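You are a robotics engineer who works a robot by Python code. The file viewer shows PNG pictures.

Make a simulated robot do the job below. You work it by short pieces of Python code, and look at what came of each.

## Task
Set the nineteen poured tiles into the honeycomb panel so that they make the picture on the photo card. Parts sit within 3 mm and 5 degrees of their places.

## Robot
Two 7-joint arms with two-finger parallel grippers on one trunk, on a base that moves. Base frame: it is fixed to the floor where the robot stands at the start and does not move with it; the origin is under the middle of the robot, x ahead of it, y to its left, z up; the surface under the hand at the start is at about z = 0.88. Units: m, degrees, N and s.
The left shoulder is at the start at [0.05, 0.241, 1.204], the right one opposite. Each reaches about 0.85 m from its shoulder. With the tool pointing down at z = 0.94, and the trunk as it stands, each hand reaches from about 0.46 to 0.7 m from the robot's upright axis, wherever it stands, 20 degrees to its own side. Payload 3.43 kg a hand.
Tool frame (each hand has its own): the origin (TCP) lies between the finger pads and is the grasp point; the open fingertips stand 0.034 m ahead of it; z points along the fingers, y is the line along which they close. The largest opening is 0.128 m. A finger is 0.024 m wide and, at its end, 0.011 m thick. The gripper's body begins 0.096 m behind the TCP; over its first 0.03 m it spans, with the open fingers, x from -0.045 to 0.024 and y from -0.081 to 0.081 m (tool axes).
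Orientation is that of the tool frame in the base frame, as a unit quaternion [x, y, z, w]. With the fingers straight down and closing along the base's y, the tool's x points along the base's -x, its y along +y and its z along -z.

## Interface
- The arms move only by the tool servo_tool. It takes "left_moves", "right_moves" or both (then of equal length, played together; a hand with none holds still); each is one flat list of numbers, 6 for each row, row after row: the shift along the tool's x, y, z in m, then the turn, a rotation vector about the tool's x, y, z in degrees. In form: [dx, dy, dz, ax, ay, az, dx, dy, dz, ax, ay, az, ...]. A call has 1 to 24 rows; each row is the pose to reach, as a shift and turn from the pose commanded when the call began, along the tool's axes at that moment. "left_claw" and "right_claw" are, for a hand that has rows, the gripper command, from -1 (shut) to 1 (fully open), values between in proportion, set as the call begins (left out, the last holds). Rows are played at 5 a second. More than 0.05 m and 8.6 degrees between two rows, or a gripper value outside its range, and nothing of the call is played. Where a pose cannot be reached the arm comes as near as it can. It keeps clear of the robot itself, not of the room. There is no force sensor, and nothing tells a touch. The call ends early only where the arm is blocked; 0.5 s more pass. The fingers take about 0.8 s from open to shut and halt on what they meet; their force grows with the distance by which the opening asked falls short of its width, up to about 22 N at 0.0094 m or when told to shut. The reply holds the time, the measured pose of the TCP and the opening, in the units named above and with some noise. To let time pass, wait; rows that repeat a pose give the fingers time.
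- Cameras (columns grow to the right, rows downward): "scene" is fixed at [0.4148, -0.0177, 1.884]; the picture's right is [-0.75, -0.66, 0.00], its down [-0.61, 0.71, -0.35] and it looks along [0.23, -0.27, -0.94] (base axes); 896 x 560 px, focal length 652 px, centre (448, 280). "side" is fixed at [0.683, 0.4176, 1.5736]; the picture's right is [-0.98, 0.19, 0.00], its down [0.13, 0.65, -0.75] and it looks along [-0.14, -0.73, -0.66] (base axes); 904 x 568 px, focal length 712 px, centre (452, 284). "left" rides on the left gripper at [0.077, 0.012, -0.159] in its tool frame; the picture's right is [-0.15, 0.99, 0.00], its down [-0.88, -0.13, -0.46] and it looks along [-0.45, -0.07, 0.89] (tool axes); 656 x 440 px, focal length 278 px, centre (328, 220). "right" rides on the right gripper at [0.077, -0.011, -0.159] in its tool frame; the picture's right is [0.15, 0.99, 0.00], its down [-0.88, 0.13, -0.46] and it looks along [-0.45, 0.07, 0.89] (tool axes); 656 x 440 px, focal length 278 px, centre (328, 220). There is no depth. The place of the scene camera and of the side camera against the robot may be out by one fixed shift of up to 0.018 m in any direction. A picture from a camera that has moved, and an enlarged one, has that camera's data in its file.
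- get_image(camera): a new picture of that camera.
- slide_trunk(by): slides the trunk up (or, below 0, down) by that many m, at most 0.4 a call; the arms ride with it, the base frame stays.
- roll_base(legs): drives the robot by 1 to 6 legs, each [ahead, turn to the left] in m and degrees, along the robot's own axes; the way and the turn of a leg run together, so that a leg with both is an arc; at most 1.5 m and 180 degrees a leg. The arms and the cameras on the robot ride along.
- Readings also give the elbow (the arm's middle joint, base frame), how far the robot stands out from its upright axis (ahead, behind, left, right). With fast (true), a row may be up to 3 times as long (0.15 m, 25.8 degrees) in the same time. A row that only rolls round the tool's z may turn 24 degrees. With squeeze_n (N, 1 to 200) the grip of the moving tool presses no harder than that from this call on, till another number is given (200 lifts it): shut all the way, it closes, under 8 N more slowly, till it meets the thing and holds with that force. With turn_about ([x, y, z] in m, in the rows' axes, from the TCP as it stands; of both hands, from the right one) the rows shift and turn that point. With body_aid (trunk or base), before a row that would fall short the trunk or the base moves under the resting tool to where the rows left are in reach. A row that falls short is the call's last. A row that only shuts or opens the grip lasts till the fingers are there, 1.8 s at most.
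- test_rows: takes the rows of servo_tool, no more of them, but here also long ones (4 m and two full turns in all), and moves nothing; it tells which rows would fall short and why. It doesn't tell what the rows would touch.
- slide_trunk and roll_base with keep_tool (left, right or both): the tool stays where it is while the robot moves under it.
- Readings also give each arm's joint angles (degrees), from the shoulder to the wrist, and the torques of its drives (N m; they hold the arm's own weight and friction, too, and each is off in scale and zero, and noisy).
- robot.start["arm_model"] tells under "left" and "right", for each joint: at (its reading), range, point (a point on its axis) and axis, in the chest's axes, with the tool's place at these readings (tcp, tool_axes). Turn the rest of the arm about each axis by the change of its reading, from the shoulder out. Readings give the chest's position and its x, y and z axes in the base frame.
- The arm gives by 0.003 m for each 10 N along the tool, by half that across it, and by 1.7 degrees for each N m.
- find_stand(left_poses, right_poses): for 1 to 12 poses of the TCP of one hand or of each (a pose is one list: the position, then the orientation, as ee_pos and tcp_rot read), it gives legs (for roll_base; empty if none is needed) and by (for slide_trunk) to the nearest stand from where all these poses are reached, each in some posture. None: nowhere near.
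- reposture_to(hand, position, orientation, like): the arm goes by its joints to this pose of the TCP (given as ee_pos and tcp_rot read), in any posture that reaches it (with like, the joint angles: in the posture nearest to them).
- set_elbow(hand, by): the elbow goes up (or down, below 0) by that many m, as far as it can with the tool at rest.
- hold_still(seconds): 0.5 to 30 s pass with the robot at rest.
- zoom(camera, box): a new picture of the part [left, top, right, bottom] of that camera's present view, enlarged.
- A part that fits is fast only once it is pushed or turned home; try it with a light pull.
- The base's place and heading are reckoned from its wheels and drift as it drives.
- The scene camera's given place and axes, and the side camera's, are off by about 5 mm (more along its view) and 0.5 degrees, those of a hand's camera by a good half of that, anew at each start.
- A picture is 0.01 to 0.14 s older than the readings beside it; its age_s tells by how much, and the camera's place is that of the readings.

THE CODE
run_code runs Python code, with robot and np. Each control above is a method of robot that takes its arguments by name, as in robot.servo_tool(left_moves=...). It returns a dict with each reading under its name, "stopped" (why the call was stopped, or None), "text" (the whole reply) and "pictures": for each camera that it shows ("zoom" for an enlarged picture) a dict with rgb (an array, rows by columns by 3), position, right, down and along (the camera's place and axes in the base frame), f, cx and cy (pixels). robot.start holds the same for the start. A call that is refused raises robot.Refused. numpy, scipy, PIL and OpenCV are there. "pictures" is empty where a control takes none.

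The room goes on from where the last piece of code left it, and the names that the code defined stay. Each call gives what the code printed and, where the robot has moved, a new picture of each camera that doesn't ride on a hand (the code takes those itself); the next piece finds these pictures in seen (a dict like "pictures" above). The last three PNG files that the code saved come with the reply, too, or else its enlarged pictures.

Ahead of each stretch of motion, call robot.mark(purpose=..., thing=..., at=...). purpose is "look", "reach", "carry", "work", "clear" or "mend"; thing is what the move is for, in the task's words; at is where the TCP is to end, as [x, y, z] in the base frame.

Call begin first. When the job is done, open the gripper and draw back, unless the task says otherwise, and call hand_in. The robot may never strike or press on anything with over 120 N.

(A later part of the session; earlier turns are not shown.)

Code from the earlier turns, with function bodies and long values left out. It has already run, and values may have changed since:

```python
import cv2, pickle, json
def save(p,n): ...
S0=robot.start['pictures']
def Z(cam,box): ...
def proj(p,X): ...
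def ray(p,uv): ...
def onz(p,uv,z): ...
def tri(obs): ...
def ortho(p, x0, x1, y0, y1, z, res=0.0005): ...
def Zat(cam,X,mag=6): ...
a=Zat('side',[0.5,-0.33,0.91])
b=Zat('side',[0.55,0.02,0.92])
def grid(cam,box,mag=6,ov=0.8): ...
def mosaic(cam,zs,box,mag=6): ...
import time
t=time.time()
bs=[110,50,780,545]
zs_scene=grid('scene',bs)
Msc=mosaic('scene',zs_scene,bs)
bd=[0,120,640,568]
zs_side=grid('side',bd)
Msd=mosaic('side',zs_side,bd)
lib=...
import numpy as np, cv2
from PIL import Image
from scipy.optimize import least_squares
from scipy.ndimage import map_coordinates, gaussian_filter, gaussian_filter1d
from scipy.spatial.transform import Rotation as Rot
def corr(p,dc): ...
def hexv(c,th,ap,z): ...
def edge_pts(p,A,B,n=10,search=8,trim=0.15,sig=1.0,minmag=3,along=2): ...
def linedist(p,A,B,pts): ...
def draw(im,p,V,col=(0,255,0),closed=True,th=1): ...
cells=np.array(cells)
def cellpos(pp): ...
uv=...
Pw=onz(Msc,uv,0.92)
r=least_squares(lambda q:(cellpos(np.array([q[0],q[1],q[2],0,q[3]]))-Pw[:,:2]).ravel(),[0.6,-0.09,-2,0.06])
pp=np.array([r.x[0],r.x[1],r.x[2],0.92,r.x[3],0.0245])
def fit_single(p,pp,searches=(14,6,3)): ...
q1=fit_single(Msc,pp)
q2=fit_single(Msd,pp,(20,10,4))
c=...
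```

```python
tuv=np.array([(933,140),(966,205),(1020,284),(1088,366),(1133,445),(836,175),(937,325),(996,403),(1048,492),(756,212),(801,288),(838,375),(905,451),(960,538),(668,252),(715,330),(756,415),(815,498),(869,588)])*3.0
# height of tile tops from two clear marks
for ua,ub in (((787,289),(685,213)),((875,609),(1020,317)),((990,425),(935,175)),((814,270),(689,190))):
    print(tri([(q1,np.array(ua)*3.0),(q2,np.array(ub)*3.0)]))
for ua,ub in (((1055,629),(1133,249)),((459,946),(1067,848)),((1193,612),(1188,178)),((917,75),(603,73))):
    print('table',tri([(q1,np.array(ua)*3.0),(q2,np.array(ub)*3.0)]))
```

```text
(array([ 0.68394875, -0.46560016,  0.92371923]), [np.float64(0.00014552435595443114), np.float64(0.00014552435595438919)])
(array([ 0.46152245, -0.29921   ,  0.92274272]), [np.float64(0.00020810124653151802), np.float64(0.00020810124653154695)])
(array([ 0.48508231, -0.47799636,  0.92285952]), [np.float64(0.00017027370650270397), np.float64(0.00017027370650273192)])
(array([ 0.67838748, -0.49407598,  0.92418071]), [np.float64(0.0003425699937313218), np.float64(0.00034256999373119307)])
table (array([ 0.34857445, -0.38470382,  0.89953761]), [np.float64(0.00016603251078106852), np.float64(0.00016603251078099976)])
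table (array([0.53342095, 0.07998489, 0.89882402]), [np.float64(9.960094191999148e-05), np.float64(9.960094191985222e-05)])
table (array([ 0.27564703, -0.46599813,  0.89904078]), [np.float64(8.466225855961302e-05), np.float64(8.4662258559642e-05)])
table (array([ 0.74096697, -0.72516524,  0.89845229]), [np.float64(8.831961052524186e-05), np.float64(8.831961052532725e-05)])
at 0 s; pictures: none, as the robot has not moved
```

```python
zt0=0.9232
TC=onz(q1,tuv,zt0)[:,:2]
def gradimg(p):
    g=np.zeros(p['rgb'].shape[:2],np.float32)
    im=cv2.GaussianBlur(p['rgb'].astype(np.float32),(0,0),1.5)
    gx=cv2.Sobel(im,cv2.CV_32F,1,0)/8;gy=cv2.Sobel(im,cv2.CV_32F,0,1)/8
    return np.minimum(np.sqrt((gx**2+gy**2).sum(2)),8)
G1=gradimg(q1);G2=gradimg(q2)
ss=np.linspace(0.08,0.92,10)
def hexpts(th,ap):
    V=hexv((0,0),th,ap,0); return (V[:,None]+ss[None,:,None]*(np.roll(V,-1,0)-V)[:,None]).reshape(-1,3)
def samp(G,uv):
    return G[np.clip(uv[...,1].astype(int),0,G.shape[0]-1),np.clip(uv[...,0].astype(int),0,G.shape[1]-1)]
tiles=[]
dd=np.arange(-0.003,0.0031,0.0004); D=np.stack(list(np.meshgrid(dd,dd))+[np.zeros((len(dd),len(dd)))],-1).reshape(-1,3)
for c in TC:
    best=(-1,)
    for ap in (0.022,0.0225,0.023,0.0235):
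      for th in np.radians(np.arange(0,60,1.)):
        X=hexpts(th,ap)[None]+D[:,None]+[c[0],c[1],zt0]
        s=samp(G1,proj(q1,X)).mean(1)+samp(G2,proj(q2,X)).mean(1)
        j=s.argmax()
        if s[j]>best[0]: best=(s[j],c+D[j,:2],th,ap)
    tiles.append([*best[1],best[2]]); print(round(best[0],1),best[1].round(4),round(np.degrees(best[2])),best[3])
tiles=np.array(tiles)
```

```text
15.7 [ 0.6804 -0.6624] 9 0.0235
15.0 [ 0.6201 -0.6298] 6 0.0235
15.4 [ 0.5402 -0.597 ] 5 0.0235
15.5 [ 0.4559 -0.5721] 36 0.0235
13.8 [ 0.3873 -0.5386] 2 0.0235
15.9 [ 0.7225 -0.5799] 8 0.0235
15.0 [ 0.5696 -0.5208] 3 0.0235
15.1 [ 0.4916 -0.4962] 33 0.0235
15.5 [ 0.4163 -0.4619] 18 0.023
15.0 [ 0.7507 -0.5048] 22 0.0235
16.0 [ 0.6748 -0.4735] 11 0.0235
15.7 [ 0.6031 -0.4317] 23 0.023
16.0 [ 0.5221 -0.415 ] 1 0.0235
16.0 [ 0.4455 -0.3857] 3 0.0235
11.6 [ 0.7815 -0.4266] 4 0.0235
16.0 [ 0.7045 -0.3971] 7 0.0235
15.7 [ 0.6301 -0.3617] 10 0.023
15.9 [ 0.5514 -0.3384] 8 0.0235
16.0 [ 0.475  -0.3091] 12 0.023
at 0 s; pictures: none, as the robot has not moved
```

```python
def facing(p,c,A,B):
    m=(A+B)/2; nrm=m[:2]-np.asarray(c)[:2]; nrm/=np.linalg.norm(nrm); v=p['position']-m
    return nrm@v[:2]/v[2]
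# state
st=dict(dc1=np.zeros(6),dc2=np.zeros(6),pp=pp.copy(),dep=np.array([0.005]),tl=tiles.copy(),tp=np.array([0.0233,zt0,0.014]))
def pack(s): return np.concatenate([s[k].ravel() for k in s])
def unpack(x,s):
    o={};i=0
    for k in s: n=s[k].size;o[k]=x[i:i+n].reshape(s[k].shape);i+=n
    return o
def segs(s):
    C=cellpos(s['pp']);d={}
    d['pt']=np.array([hexv(c,s['pp'][2],s['pp'][5],s['pp'][3]) for c in C]); d['pb']=d['pt']-[0,0,s['dep'][0]]
    d['tt']=np.array([hexv(t[:2],t[2],s['tp'][0],s['tp'][1]) for t in s['tl']]); d['tb']=d['tt']-[0,0,s['tp'][2]]
    return d
def collect(s,cams,S):
    d=segs(s);obs=[]
    for ci,p in enumerate(cams):
        for kind in d:
            for k in range(19):
                V=d[kind][k];c=V.mean(0)
                if ci==1 and kind[0]=='t' and k==14: continue
                for e in range(6):
                    A,B=V[e],V[(e+1)%6]; f=facing(p,c,A,B)
                    if kind=='pt' and not(f>0.02 or f<-0.3): continue
                    if kind=='pb' and not(f<-0.4): continue
                    if kind=='tt' and abs(f)<0.12: continue
                    if kind=='tb' and not(f>0.3): continue
                    pts,_=edge_pts(p,A,B,search=S,n=8)
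                    for u in pts: obs.append((ci,list(d).index(kind),k,e,*u))
    return np.array(obs)
def resid(s,base,obs):
    d=segs(s);Vs=np.array([d[k] for k in d]);out=np.zeros(len(obs))
    I=obs[:,:4].astype(int)
    for ci in (0,1):
        m=I[:,0]==ci;p=corr(base[ci],s['dc%d'%(ci+1)])
        a=proj(p,Vs[I[m,1],I[m,2],I[m,3]]);b=proj(p,Vs[I[m,1],I[m,2],(I[m,3]+1)%6]);t=b-a;t/=np.linalg.norm(t,axis=1)[:,None]
        w=obs[m,4:]-a;out[m]=-w[:,0]*t[:,1]+w[:,1]*t[:,0]
    return out
def dcof(p0,p):
    A0=np.stack([p0['right'],p0['down'],p0['along']],1);A=np.stack([p['right'],p['down'],p['along']],1)
    return np.r_[p['position']-p0['position'],Rot.from_matrix(A@A0.T).as_rotvec()]
st['dc1']=dcof(Msc,q1);st['dc2']=dcof(Msd,q2)
for S in (5,3,2):
    cams=[corr(Msc,st['dc1']),corr(Msd,st['dc2'])]
    obs=collect(st,cams,S)
    def F(x):
        s=unpack(x,st)
        return np.r_[resid(s,[Msc,Msd],obs),s['dc1']/np.r_[[0.004]*3,[0.006]*3],s['dc2']/np.r_[[0.004]*3,[0.006]*3]]
    r=least_squares(F,pack(st),loss='soft_l1',f_scale=0.7,x_scale=0.001,max_nfev=40)
    st=unpack(r.x,st);rr=r.fun[:len(obs)]
    print(S,len(obs),[np.median(np.abs(rr[obs[:,1]==k])).round(2) for k in range(4)])
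np.set_printoptions(suppress=True,precision=5,linewidth=160)
for k in st:
    if k!='tl':print(k,st[k])
print(np.c_[st['tl'][:,:2],np.degrees(st['tl'][:,2])], np.degrees(st['pp'][2]))
C1,C2=corr(Msc,st['dc1']),corr(Msd,st['dc2'])
d=segs(st)
for q,n in((C1,'a.png'),(C2,'b.png')):
    im=q['rgb'].copy()
    for V in d['tt']: draw(im,q,V)
    if n=='b.png':
        for V in d['tb']: draw(im,q,V,(255,255,0))
    u=proj(q,[0.55,-0.45,0.92]).astype(int)
    Image.fromarray(im[max(0,u[1]-500):u[1]+500,u[0]-700:u[0]+700]).save(n)
```

```text
5 3731 [np.float64(0.05), np.float64(0.05), np.float64(0.37), np.float64(1.27)]
3 3678 [np.float64(0.05), np.float64(0.05), np.float64(0.35), np.float64(1.2)]
2 3608 [np.float64(0.05), np.float64(0.05), np.float64(0.33), np.float64(0.97)]
dc1 [ 0.00079 -0.00329 -0.00518 -0.00217  0.00353 -0.00146]
dc2 [-0.00079  0.00329  0.00518  0.00027 -0.00358 -0.00067]
pp [ 0.5967  -0.09586 -1.97368  0.91136  0.06217  0.02436]
dep [0.00493]
tp [0.02348 0.91388 0.01469]
[[ 0.67643 -0.67174  8.07121]
 [ 0.61581 -0.63851  5.15736]
 [ 0.53555 -0.60603  4.45247]
 [ 0.45099 -0.58024 35.83446]
 [ 0.38202 -0.54684  3.47666]
 [ 0.71874 -0.58835  8.56274]
 [ 0.56536 -0.52937  3.46103]
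 [ 0.48779 -0.50439 31.85316]
 [ 0.41174 -0.47017 17.19938]
 [ 0.74722 -0.51359 21.32892]
 [ 0.67164 -0.48213 10.93658]
 [ 0.59941 -0.44016 22.93986]
 [ 0.51821 -0.42289  0.82999]
 [ 0.44137 -0.39334  2.01709]
 [ 0.77809 -0.43489  3.97798]
 [ 0.70131 -0.40529  5.91029]
 [ 0.62696 -0.3698  10.1615 ]
 [ 0.54767 -0.3462   6.93761]
 [ 0.47108 -0.31672 11.61704]] -113.08329084797202
at 0 s; pictures: a.png, b.png
```

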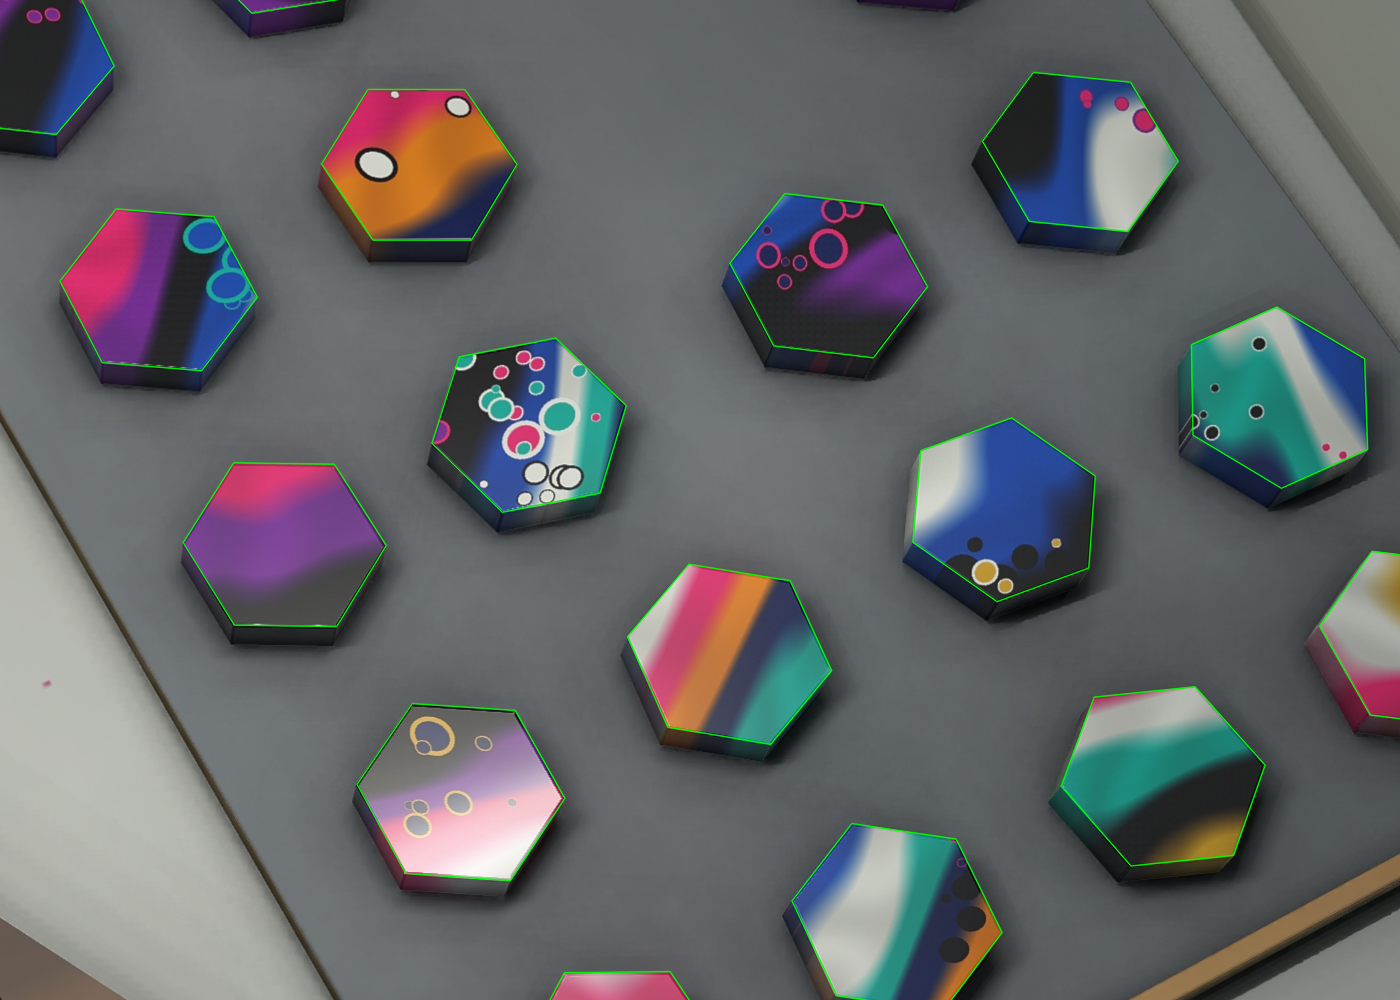

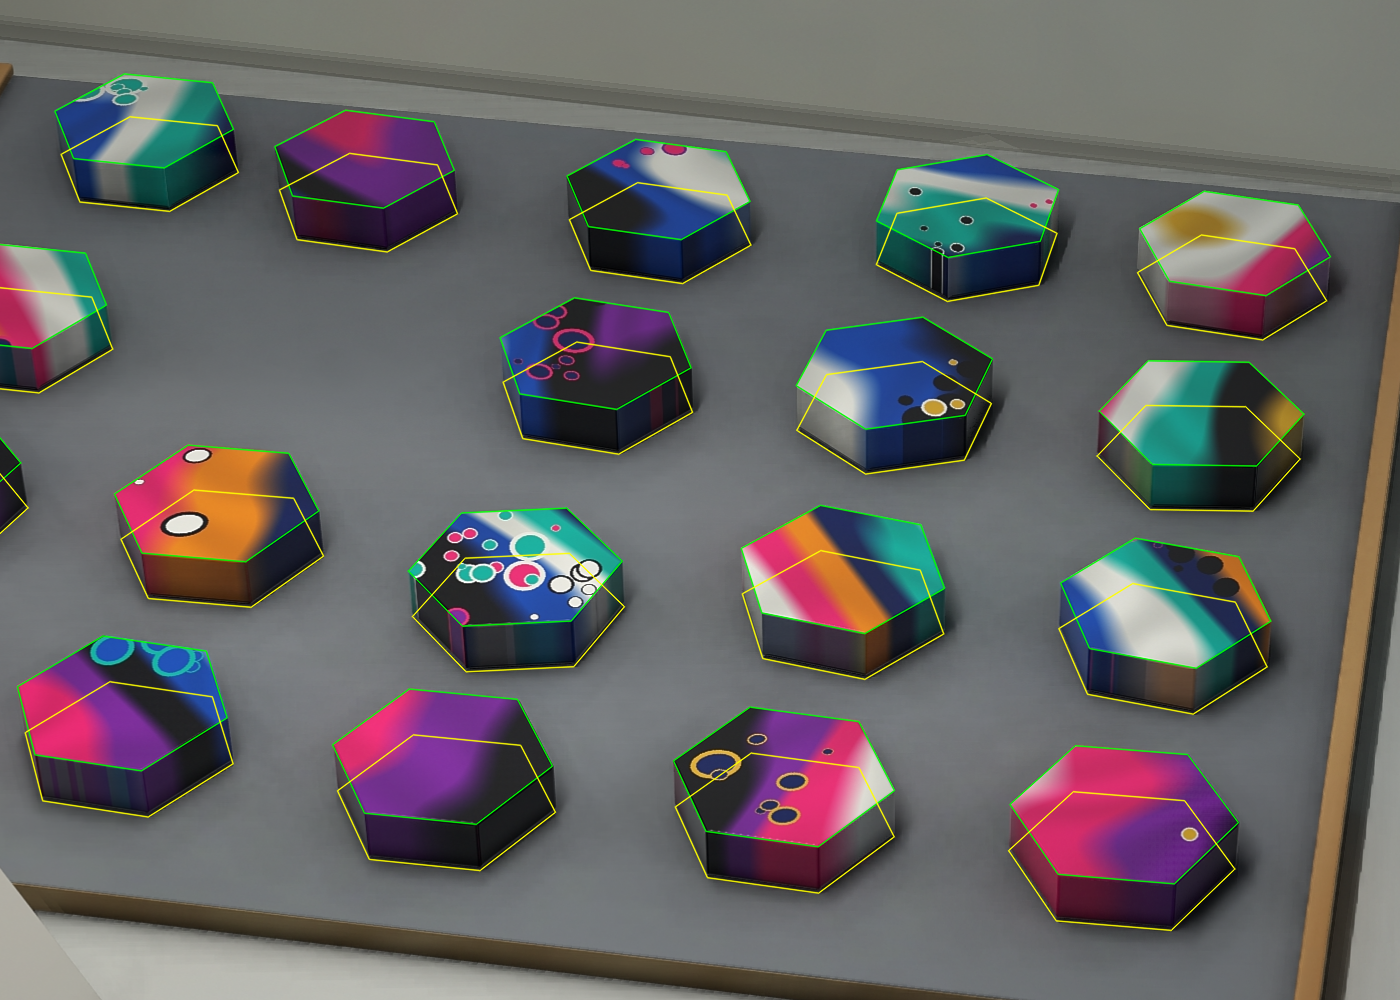

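```python
# card: panel outline corners in the scene mosaic (preview px *3): TL,TR,R,BR,BL,L
cc=np.array([(204,250),(409,185),(550,300),(503,455),(332,514),(177,426)])*3.0
cs=np.array([(169,338),(338,175),(532,265),(594,481),(483,660),(254,617)])*3.0
# real panel corners in the panel frame
pc=np.array([(372,574),(575,484),(756,602),(744,833),(528,941),(337,801)])*3.0
P=st['pp']; ex=np.array([np.cos(P[2]),np.sin(P[2])]); ey=np.array([-ex[1],ex[0]])
pw=onz(C1,pc,P[3])[:,:2]-P[:2]; pl=np.c_[pw@ex,pw@ey]; print(pl)
Rr=np.linalg.norm(pl,axis=1).mean(); ang=np.radians([120,60,0,-60,-120,180]); pl=Rr*np.c_[np.cos(ang),np.sin(ang)]
H1,_=cv2.findHomography(pl,cc); H2,_=cv2.findHomography(pl,cs)
def warpH(img,H,X):
    u=np.c_[X.reshape(-1,2),np.ones(X.size//2)]@H.T; u=(u[:,:2]/u[:,2:]).reshape(X.shape).astype(np.float32)
    return cv2.remap(img,u[...,0]-.5,u[...,1]-.5,cv2.INTER_LINEAR)
g=np.arange(-0.17,0.17,0.0003); XX=np.stack(np.meshgrid(g,-g),-1)
card=warpH(Msc['rgb'],H1,XX)
hw=onz(C1,np.array([471,519])*3.0,0.9)[:2]-P[:2]; print('hanger in panel frame',hw@ex,hw@ey)
N=120; g=(np.arange(N)-N/2+.5)*0.056/N; L=np.stack(np.meshgrid(g,-g),-1)
mask=np.all([L@np.array([np.cos(a),np.sin(a)])<0.0215 for a in np.arange(6)*np.pi/3],0)
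cellimg=[warpH(Msc['rgb'],H1,L+c*P[4]) for c in cells]
def tileimg(p,t,ang,z):
    c,s=np.cos(ang),np.sin(ang); W=L@np.array([[c,s],[-s,c]])+t[:2]
    u=proj(p,np.dstack([W,np.full((N,N),z)])).astype(np.float32)
    return cv2.remap(p['rgb'],u[...,0]-.5,u[...,1]-.5,cv2.INTER_LINEAR)
def feat(im):
    f=cv2.GaussianBlur(im.astype(np.float32),(0,0),2)[mask]; f=f-f.mean(); return f/np.linalg.norm(f)
CF=np.array([feat(c) for c in cellimg])
sc=np.zeros((19,19,6))
for i,t in enumerate(st['tl']):
    for k in range(6):
        f=feat(tileimg(C1 if i==14 else C2,t,t[2]+k*np.pi/3,st['tp'][1]))
        sc[i,:,k]=(CF*f).sum((1,2))
from scipy.optimize import linear_sum_assignment
ri,ci=linear_sum_assignment(-sc.max(2))
match={}
out=np.zeros_like(card)
for i,j in zip(ri,ci):
    k=sc[i,j].argmax(); s2=np.sort(sc[i].ravel())[-2]
    a=st['tl'][i,2]+k*np.pi/3; turn=(np.degrees(P[2]-a)+180)%360-180
    match[i]=dict(cell=j,ang=a,turn=turn); print(i,j,k,sc[i,j,k].round(3),s2.round(3),round(turn,1))
    t=st['tl'][i]; Lc=XX-cells[j]*P[4]
    m=np.all([Lc@np.array([np.cos(b),np.sin(b)])<0.0235 for b in np.arange(6)*np.pi/3],0)
    c,s=np.cos(a),np.sin(a); W=Lc@np.array([[c,s],[-s,c]])+t[:2]
    p=C2 if i in(16,17,18) else C1
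    u=proj(p,np.dstack([W,np.full(W.shape[:2],st['tp'][1])])).astype(np.float32)
    out[m]=cv2.remap(p['rgb'],u[...,0]-.5,u[...,1]-.5,cv2.INTER_LINEAR)[m]
Image.fromarray(card).save('a.png');Image.fromarray(out).save('b.png')
```

```text
[[-0.08516  0.1479 ]
 [ 0.08512  0.14662]
 [ 0.16965 -0.00049]
 [ 0.08423 -0.14772]
 [-0.08388 -0.14647]
 [-0.16952  0.00064]]
hanger in panel frame 0.00027030446196347807 0.15977903330242382
0 10 3 0.996 0.746 58.8
1 5 1 0.998 0.757 -178.2
2 2 2 0.998 0.689 122.5
3 6 1 0.997 0.579 151.1
4 8 5 0.998 0.417 -56.6
5 15 4 0.998 0.5 -1.6
6 0 5 0.994 0.556 -56.5
7 1 4 0.995 0.677 -24.9
8 18 3 0.997 0.694 49.7
9 7 1 0.99 0.667 165.6
10 11 0 0.999 0.598 -124.0
11 16 4 0.991 0.611 -16.0
12 17 1 0.999 0.598 -173.9
13 14 4 0.999 0.692 4.9
14 12 0 0.994 0.681 -117.1
15 13 4 0.996 0.657 1.0
16 3 0 0.995 0.793 -123.2
17 9 0 0.997 0.711 -120.0
18 4 1 0.995 0.813 175.3
at 0 s; pictures: a.png, b.png
```

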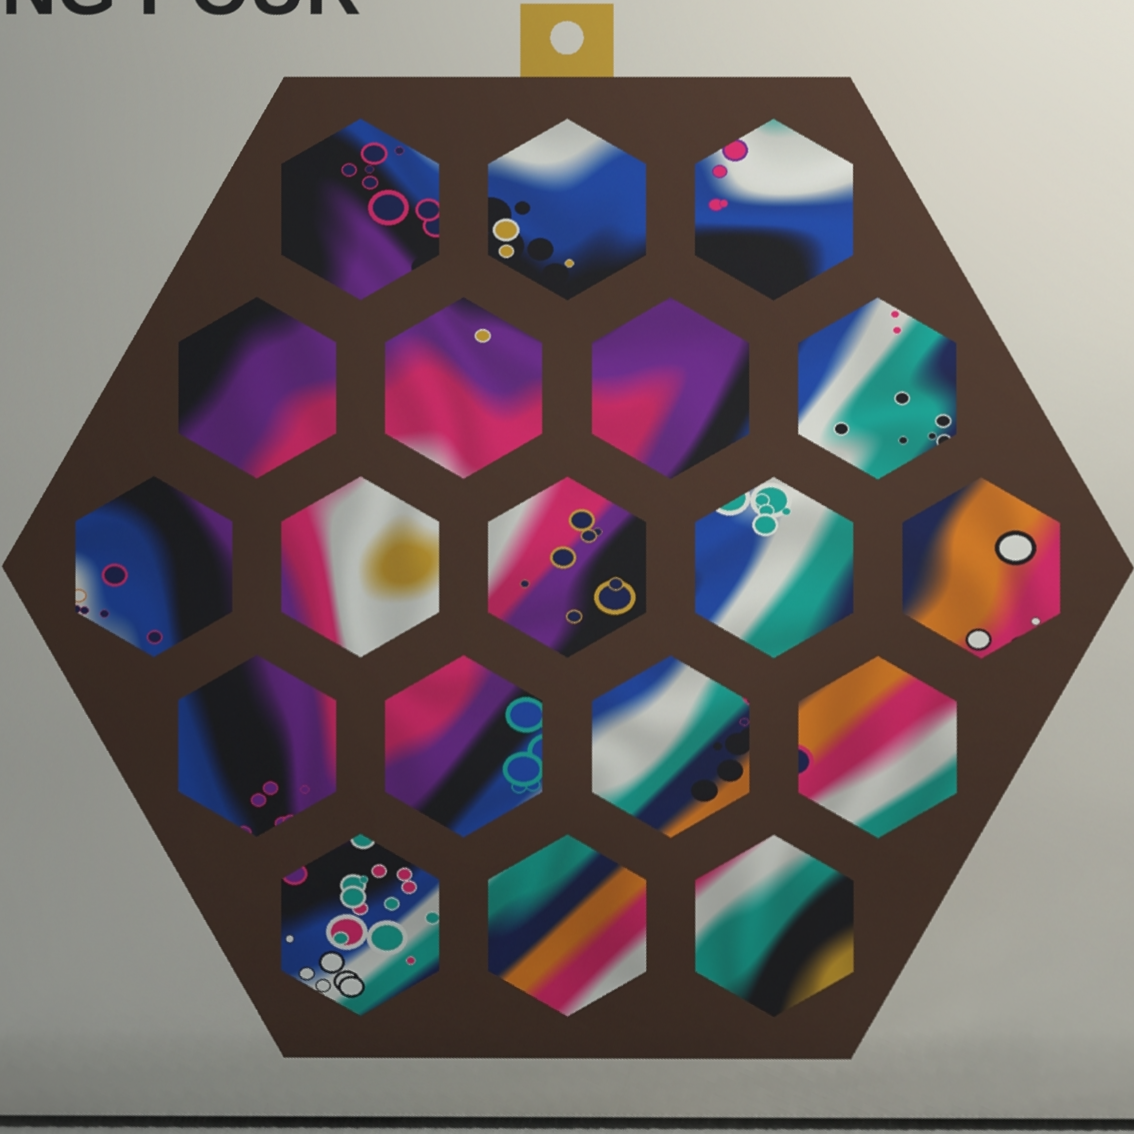

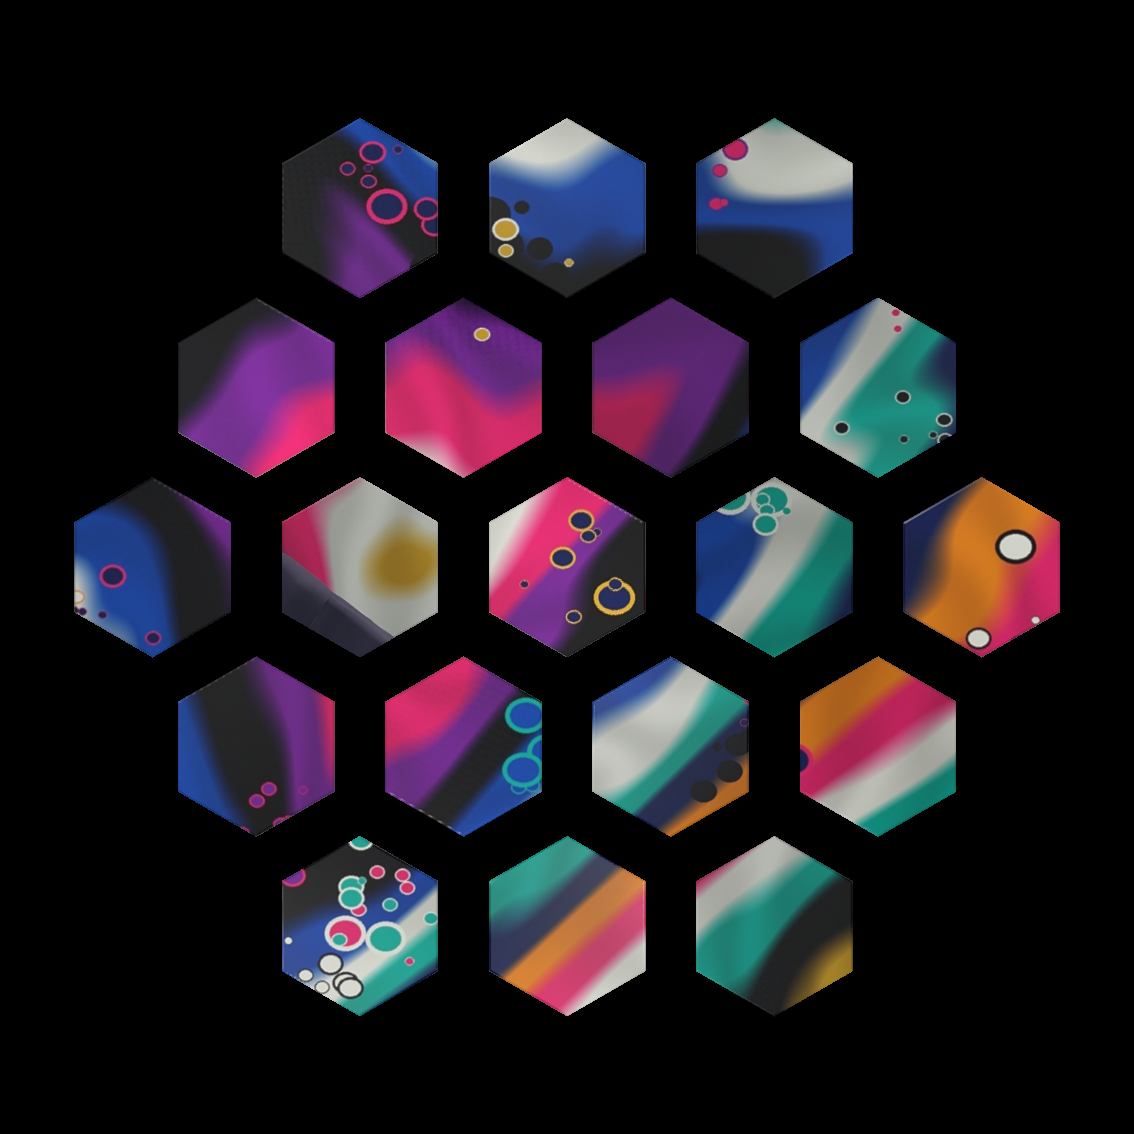

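```python
fa=Z('side',[480,0,630,110]); fb=Z('side',[600,150,800,340]); fc=Z('scene',[660,200,800,310])
save(fa,'a.png');save(fb,'b.png');save(fc,'c.png')
```

```text
at 0 s; pictures: a.png, b.png, c.png
```

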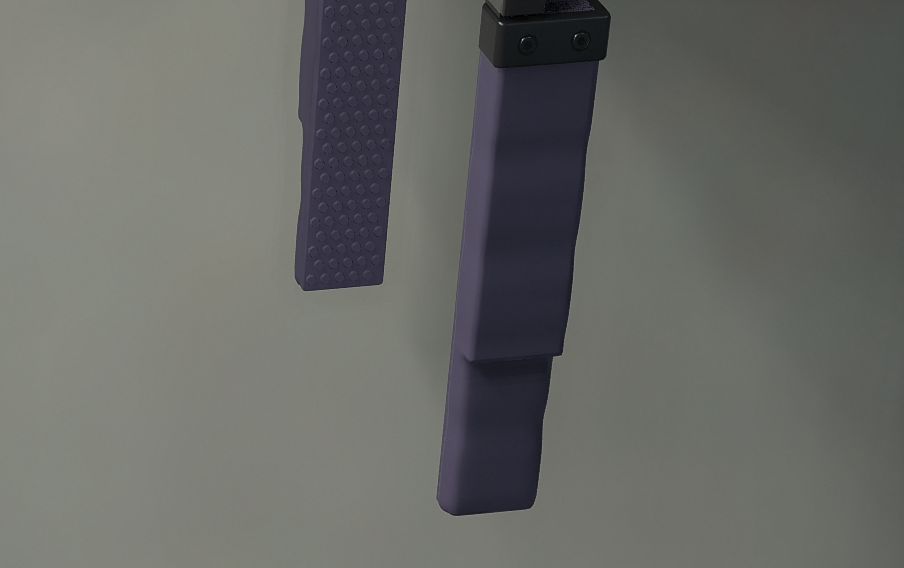

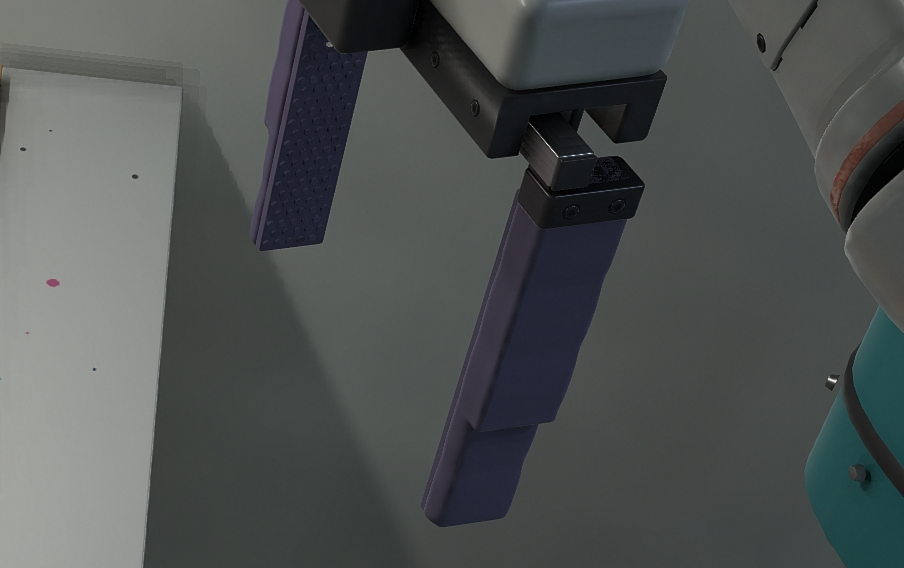

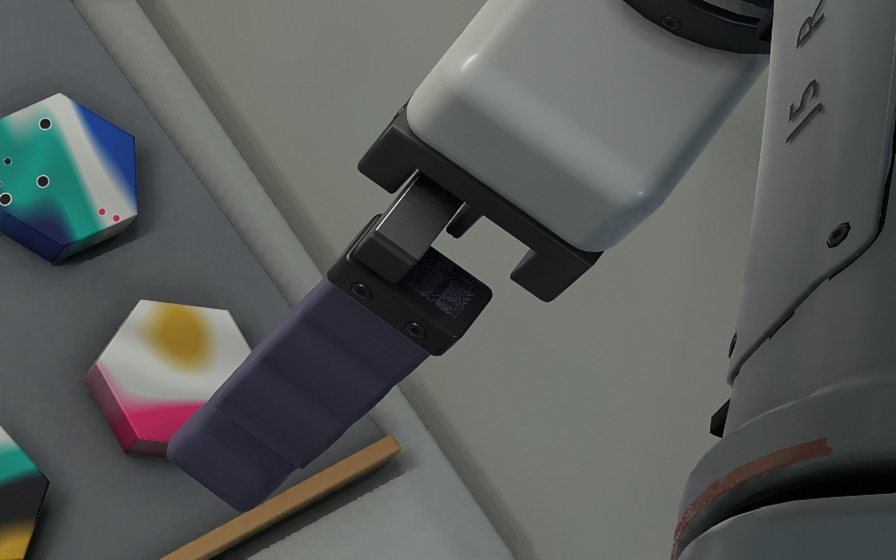

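```python
hl=Z('left',[200,120,470,310]); hr=Z('right',[200,90,470,320]); sb=Z('side',[560,280,904,568])
save(hl,'a.png');save(hr,'b.png');save(sb,'c.png')
print({k:(v if k!='rgb' else v.shape) for k,v in hr.items()})
```

```text
{'position': array([ 0.2919, -0.4955,  1.3096]), 'right': array([-0.1471,  0.9891,  0.0002]), 'down': array([0.8804, 0.1308, 0.4558]), 'along': array([ 0.4508,  0.0672, -0.8901]), 'f': 531.0, 'cx': 314.6, 'cy': 248.7, 'age_s': 0.044, 'rgb': (440, 656, 3)}
at 0 s; pictures: a.png, b.png, c.png
```

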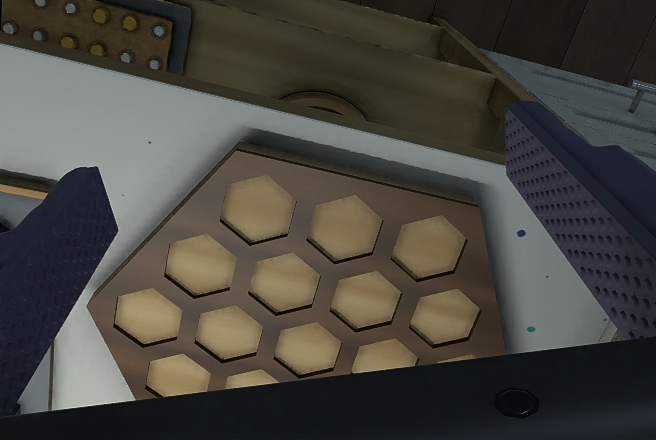

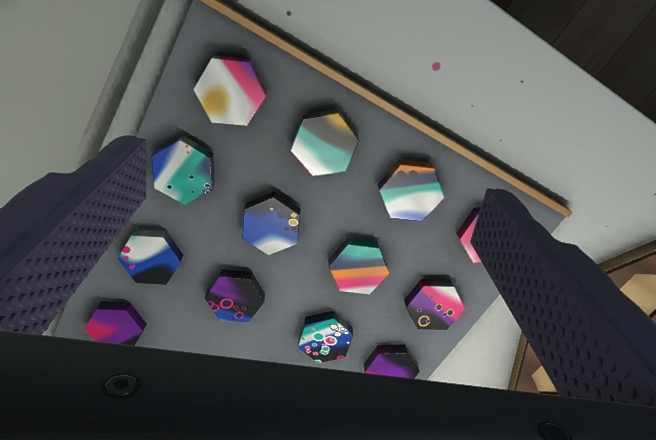

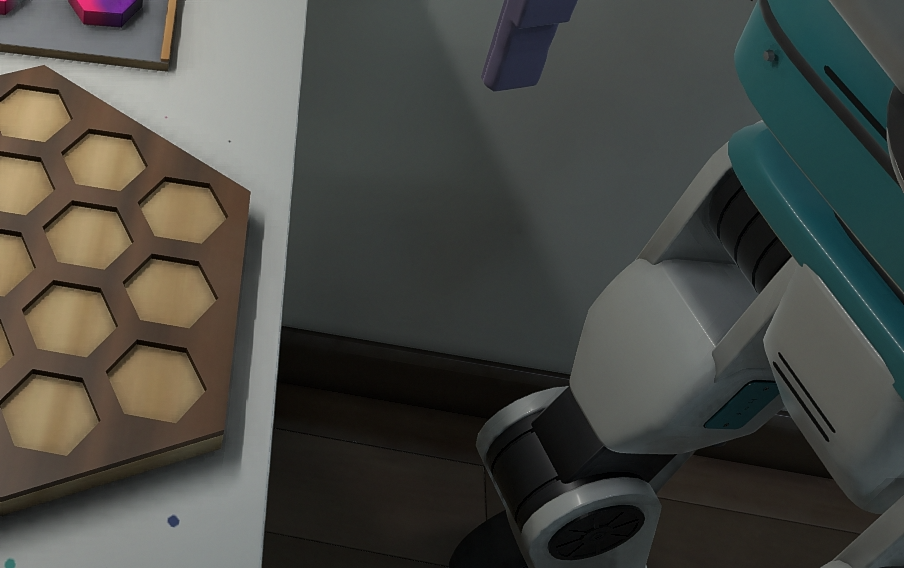

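```python
SEG=segs(st)
# right cam: tile centres
idx=[4,8,13,3,7,12,17,2,6,11,1]
uvr=np.array([(230,90),(324,144),(412,192),(183,171),(271,222),(359,267),(434,304),(150,258),(235,296),(326,338),(115,324)],float)
Xr=np.c_[st['tl'][idx,:2],np.full(len(idx),st['tp'][1])]
r=least_squares(lambda d:(proj(corr(hr,d),Xr)-uvr).ravel(),np.zeros(6),x_scale=0.001); print('R',r.x,np.abs(r.fun).max())
hrW=corr(hr,r.x)
CP=cellpos(st['pp'])
idx=[18,17,16,15,14,13,12,11,10,9]
uvl=np.array([(258,210),(345,229),(429,247),(201,266),(285,284),(366,301),(445,318),(148,317),(229,333),(307,350)],float)
Xl=np.c_[CP[idx],np.full(len(idx),st['pp'][3])]
r=least_squares(lambda d:(proj(corr(hl,d),Xl)-uvl).ravel(),np.zeros(6),x_scale=0.001); print('L',r.x,np.abs(r.fun).max())
hlW=corr(hl,r.x)
def refine_cam(p,hexes,searches=(3,2,1.5),n=6):
    for S in searches:
        O=[]
        for V,kind in hexes:
            c=V.mean(0)
            for e in range(6):
                A,B=V[e],V[(e+1)%6]; f=facing(p,c,A,B)
                if kind=='pt' and f<0.02: continue
                if kind=='pb' and f>-0.25: continue
                pts,_=edge_pts(p,A,B,search=S,n=n,along=1,sig=0.7)
                for u in pts: O.append([*A,*B,*u])
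        O=np.array(O)
        def F(d):
            q=corr(p,d);a=proj(q,O[:,:3]);b=proj(q,O[:,3:6]);t=b-a;t/=np.linalg.norm(t,axis=1)[:,None];w=O[:,6:]-a
            return -w[:,0]*t[:,1]+w[:,1]*t[:,0]
        r=least_squares(F,np.zeros(6),loss='cauchy',f_scale=0.3,x_scale=0.001); p=corr(p,r.x)
    return p,np.median(np.abs(r.fun)),len(O)
hrW,e,n=refine_cam(hrW,[(SEG['tt'][i],'tt') for i in [4,8,13,3,7,12,17,2,6,11,1]]); print(dcof(hr,hrW),e,n)
hlW,e,n=refine_cam(hlW,[(SEG[k][i],k) for i in idx for k in('pt','pb')]); print(dcof(hl,hlW),e,n)
for h,hW,X in((hr,hrW,Xr.mean(0)),(hl,hlW,Xl.mean(0))):
    A=np.stack([h['right'],h['down'],h['along']],1);AW=np.stack([hW['right'],hW['down'],hW['along']],1)
    print('W minus base at objects',X-(h['position']+A@AW.T@(X-hW['position'])))
# finger tips
FA,FB,FC=corr(fa,st['dc2']),corr(fb,st['dc2']),corr(fc,st['dc1'])
def toolR(q): return Rot.from_quat(q).as_matrix()
for hand,p,uvs in(('right',FA,[(304,290),(383,283)]),('left',FB,[(259,250),(323,243)])):
    T=np.array(robot.start[hand+'_ee_pos']);R=toolR(robot.start[hand+'_tcp_rot'])
    for sx,u in zip((-1,1),uvs):
        X=T+R@[sx*0.012,-0.064,0.034]; d=ray(p,u); Y=p['position']+d*((X-p['position'])@d); print(hand,(Y-X).round(4),d.round(2))
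print('right outer tip',tri([(FA,(455,515)),(FC,(168,462))]),tri([(FA,(532,508)),(FC,(246,511))]))
print('screws',tri([(FA,(527,45)),(FC,(361,292))]),tri([(FA,(581,40)),(FC,(415,330))]))
for nme,ua,ub in(('cardTR',(534,83),(388,23)),('cardBR',(624,427),(671,397)),('cardBL',(214,571),(402,835)),('table far right',(927,22),(570,46)),('table near right',(1309,584),(1219,116)),('tray NR',(1221,479),(1099,102)),('tray NL',(843,682),(1063,381))):
    print(nme,tri([(C1,np.array(ua)*3.0),(C2,np.array(ub)*3.0)]))
```

```text
R [-0.00413  0.00082  0.01053 -0.0016  -0.02424 -0.00007] 1.8111678068152344
L [ 0.00474  0.00337  0.01463  0.00477  0.00691 -0.00717] 0.9819561239494021
[ 0.00335  0.00009  0.01204  0.00029 -0.00202 -0.00185] 0.15863414796371877 383
[ 0.00381  0.00483  0.01259  0.00218  0.00564 -0.00794] 0.048835500298820556 291
W minus base at objects [ 0.00418 -0.00017  0.01247]
W minus base at objects [0.00117 0.00377 0.01111]
right [-0.0032 -0.0037  0.0101] [-0.27 -0.87 -0.4 ]
right [-0.0028 -0.0037  0.0101] [-0.29 -0.87 -0.4 ]
left [-0.0024 -0.0043  0.0066] [-0.39 -0.7  -0.59]
left [-0.0025 -0.004   0.0064] [-0.42 -0.7  -0.59]
right outer tip (array([ 0.37994, -0.40763,  1.13018]), [np.float64(0.0002217388495680813), np.float64(0.0002217388495680309)]) (array([ 0.35854, -0.41003,  1.12883]), [np.float64(6.103177113997627e-05), np.float64(6.103177113988105e-05)])
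screws (array([ 0.37663, -0.40078,  1.25329]), [np.float64(5.943032883951313e-05), np.float64(5.9430328839594727e-05)]) (array([ 0.36362, -0.40064,  1.25357]), [np.float64(9.981812208960785e-05), np.float64(9.981812208949819e-05)])
cardTR (array([ 0.83795, -0.36887,  1.15624]), [np.float64(0.0002493382063056179), np.float64(0.00024933820630569084)])
cardBR (array([ 0.70715, -0.29882,  0.8904 ]), [np.float64(0.00038833079642543796), np.float64(0.0003883307964253592)])
cardBL (array([0.86669, 0.00268, 0.89481]), [np.float64(0.00013043955481707072), np.float64(0.00013043955481738826)])
table far right (array([ 0.76509, -0.78558,  0.89138]), [np.float64(2.415234304900551e-05), np.float64(2.4152343049357593e-05)])
table near right (array([ 0.21509, -0.55058,  0.89357]), [np.float64(0.00020969734273413484), np.float64(0.00020969734273405764)])
tray NR (array([ 0.3166 , -0.57294,  0.90637]), [np.float64(0.0011648456591095433), np.float64(0.0011648456591095589)])
tray NL (array([ 0.44184, -0.24928,  0.90211]), [np.float64(8.548271453455871e-05), np.float64(8.548271453458213e-05)])
at 0 s; pictures: none, as the robot has not moved
```

```python
a=Z('left',[130,0,656,300]); b=Z('right',[250,0,656,272]); c=Z('side',[0,0,904,568]) 
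def bright(im,g=0.6): return (255*(im/255.)**g).astype(np.uint8)
hl2,hr2=a,b
Image.fromarray(bright(a['rgb'])).resize((1312,880),Image.LANCZOS).save('a.png');Image.fromarray(bright(b['rgb'])).resize((1312,880),Image.LANCZOS).save('b.png')
sb2=Z('side',[600,380,904,568]);Image.fromarray(bright(sb2['rgb'])).save('c.png')
```

```text
at 0 s; pictures: a.png, b.png, c.png
```

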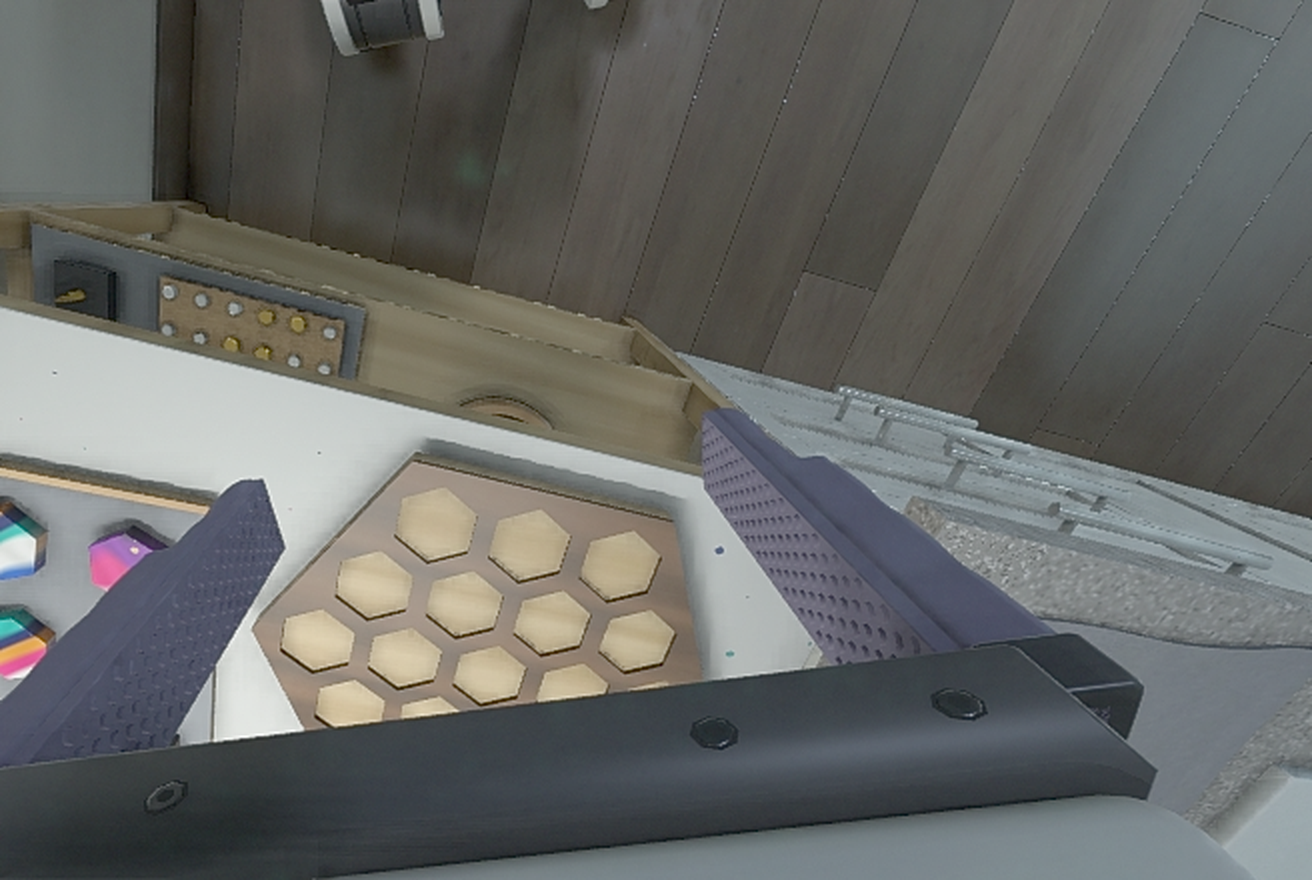

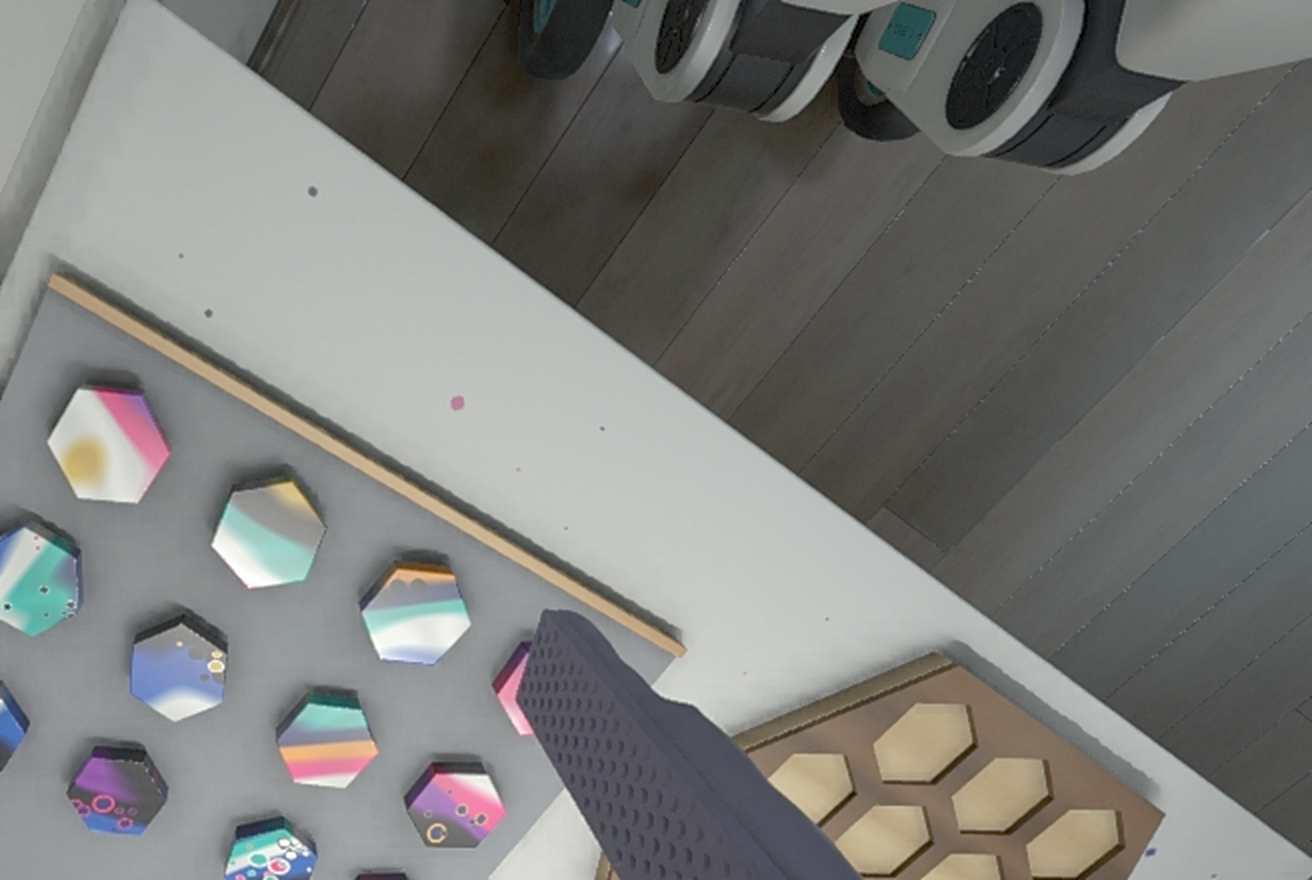

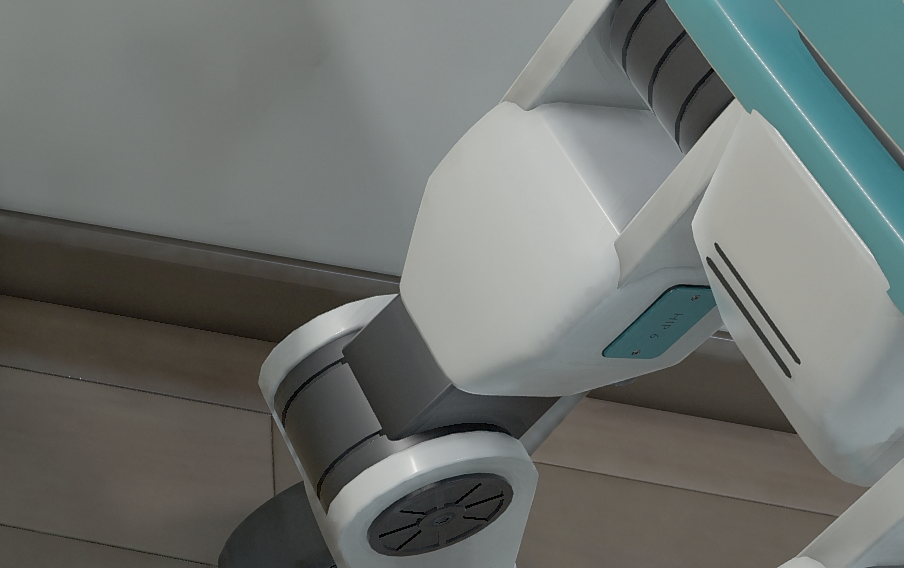

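```python
SH=np.array([0.001,0.001,0.012])
th_t=np.radians(-23.1); U=np.array([np.cos(th_t),np.sin(th_t),0]);Vv=np.array([-U[1],U[0],0])
def uv_(X): X=np.asarray(X); return np.array([X@U,X@Vv,X[2]]).round(3)
def toB(p,dc):
    q=corr(p,dc); q['position']=q['position']-SH; return q
SB2=toB(sb2,st['dc2'])
# knee cap (inner side of right knee) in side view, with y assumed
for y in(-0.06,-0.08,-0.1):
    d=ray(SB2,(440,517)); X=SB2['position']+d*(y-SB2['position'][1])/d[1]; 
    d=ray(SB2,(328,520)); X2=SB2['position']+d*(y-SB2['position'][1])/d[1]; print(X.round(3),X2.round(3),proj(hr2,X)*2,proj(hr2,X2)*2)
for z in(0.35,0.4,0.45):
    print(z,[onz(hr2,np.array(u)/2,z).round(3) for u in((670,100),(770,122),(960,155),(1065,175),(993,65),(678,30))])
print('wheels',[onz(hr2,np.array(u)/2,0.1).round(3) for u in((550,78),(885,140))])
print('floor: skirting',[uv_(onz(hl2,np.array(u)/2,0)) for u in((192,10),(190,195))],'legs',[uv_(onz(hl2,np.array(u)/2,0)) for u in((207,208),(630,318))],'cab',[uv_(onz(hl2,np.array(u)/2,0)) for u in((680,352),(1300,510))])
print('side skirting foot',[uv_(onz(SB2,u,0)) for u in((0,295),(790,432))])
print('counter corner',uv_(onz(hl2,np.array((915,498))/2,0.88)),uv_(onz(hl2,np.array((1300,595))/2,0.88)))
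B1,B2=toB(Msc,st['dc1']),toB(Msd,st['dc2'])
# vertical wall corner
d1=ray(B1,np.array([(942,28),(952,2)])*3.0);d2=ray(B2,np.array([(573,38),(568,2)])*3.0)
for a_ in d1:
    for b_ in d2:
        t=np.linalg.solve(np.c_[a_[:2],-b_[:2]],(B2['position']-B1['position'])[:2]); print('corner',uv_(B1['position']+t[0]*a_))
print('table edges',[uv_(onz(B1,np.array(u)*3.0,0.879)) for u in((927,22),(1309,584),(600,945),(310,960))])
for i,t in enumerate(st['tl']): print(i,uv_(np.r_[t[:2],0.9]-SH)[:2],match[i]['cell'],uv_(np.r_[CP[match[i]['cell']],0.9]-SH)[:2],round(np.degrees(t[2])+23.1,1),round(match[i]['turn']))
Image.fromarray(bright(Msc['rgb'][0:500,2500:3300])).save('a.png');Image.fromarray(bright(Msd['rgb'][0:400,1400:2400])).save('b.png')
```

```text
[ 0.093 -0.06   0.454] [ 0.166 -0.06   0.477] [840.13345  60.42711] [816.94894 165.5831 ]
[ 0.068 -0.08   0.407] [ 0.144 -0.08   0.432] [796.98802  30.45276] [774.50397 136.15052]
[ 0.044 -0.1    0.361] [ 0.123 -0.1    0.386] [757.12674   2.76   ] [735.2904  108.95869]
0.35 [array([ 0.118, -0.145,  0.35 ]), array([ 0.121, -0.05 ,  0.35 ]), array([0.119, 0.132, 0.35 ]), array([0.12 , 0.236, 0.35 ]), array([0.052, 0.127, 0.35 ]), array([ 0.069, -0.156,  0.35 ])]
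0.4 [array([ 0.127, -0.163,  0.4  ]), array([ 0.13 , -0.073,  0.4  ]), array([0.128, 0.099, 0.4  ]), array([0.129, 0.198, 0.4  ]), array([0.064, 0.094, 0.4  ]), array([ 0.08 , -0.173,  0.4  ])]
0.45 [array([ 0.136, -0.181,  0.45 ]), array([ 0.138, -0.096,  0.45 ]), array([0.137, 0.067, 0.45 ]), array([0.138, 0.159, 0.45 ]), array([0.077, 0.062, 0.45 ]), array([ 0.092, -0.191,  0.45 ])]
wheels [array([ 0.073, -0.193,  0.1  ]), array([0.073, 0.203, 0.1  ])]
floor: skirting [array([ 0.162, -0.436,  0.   ]), array([ 0.416, -0.425,  0.   ])] legs [array([ 0.429, -0.396,  0.   ]), array([0.418, 0.355, 0.   ])] cab [array([0.452, 0.464, 0.   ]), array([0.43 , 1.812, 0.   ])]
side skirting foot [array([ 0.312, -0.424,  0.   ]), array([-0.318, -0.426,  0.   ])]
counter corner [0.389 0.381 0.88 ] [0.388 0.682 0.88 ]
corner [ 1.023 -0.455  0.842]
corner [ 1.02  -0.452  0.846]
corner [ 1.025 -0.46   0.873]
corner [ 1.023 -0.458  0.877]
table edges [array([ 1.012, -0.424,  0.879]), array([ 0.413, -0.425,  0.879]), array([0.416, 0.185, 0.879]), array([0.496, 0.374, 0.879])]
0 [ 0.885 -0.354] 10 [0.586 0.082] 31.2 59
1 [ 0.816 -0.347] 5 [0.64  0.114] 28.3 -178
2 [ 0.73  -0.349] 2 [0.694 0.082] 27.6 122
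3 [ 0.642 -0.358] 6 [0.64  0.051] 58.9 151
4 [ 0.565 -0.354] 8 [0.586 0.207] 26.6 -57
5 [ 0.891 -0.261] 15 [0.532 0.051] 31.7 -2
6 [ 0.727 -0.266] 0 [0.694 0.207] 26.6 -57
7 [ 0.646 -0.274] 1 [0.694 0.145] 55.0 -25
8 [ 0.563 -0.272] 18 [0.478 0.082] 40.3 50
9 [ 0.888 -0.181] 7 [0.586 0.269] 44.4 166
10 [ 0.806 -0.181] 11 [0.586 0.02 ] 34.0 -124
11 [ 0.724 -0.171] 16 [0.478 0.207] 46.0 -16
12 [ 0.642 -0.187] 17 [0.478 0.145] 23.9 -174
13 [ 0.56 -0.19] 14 [0.532 0.114] 25.1 5
14 [ 0.886 -0.096] 12 [0.532 0.238] 27.1 -117
15 [ 0.804 -0.099] 13 [0.532 0.176] 29.0 1
16 [ 0.721 -0.095] 3 [0.64  0.238] 33.3 -123
17 [ 0.639 -0.105] 9 [0.586 0.145] 30.0 -120
18 [ 0.557 -0.108] 4 [0.64  0.176] 34.7 175
at 0 s; pictures: a.png, b.png
```

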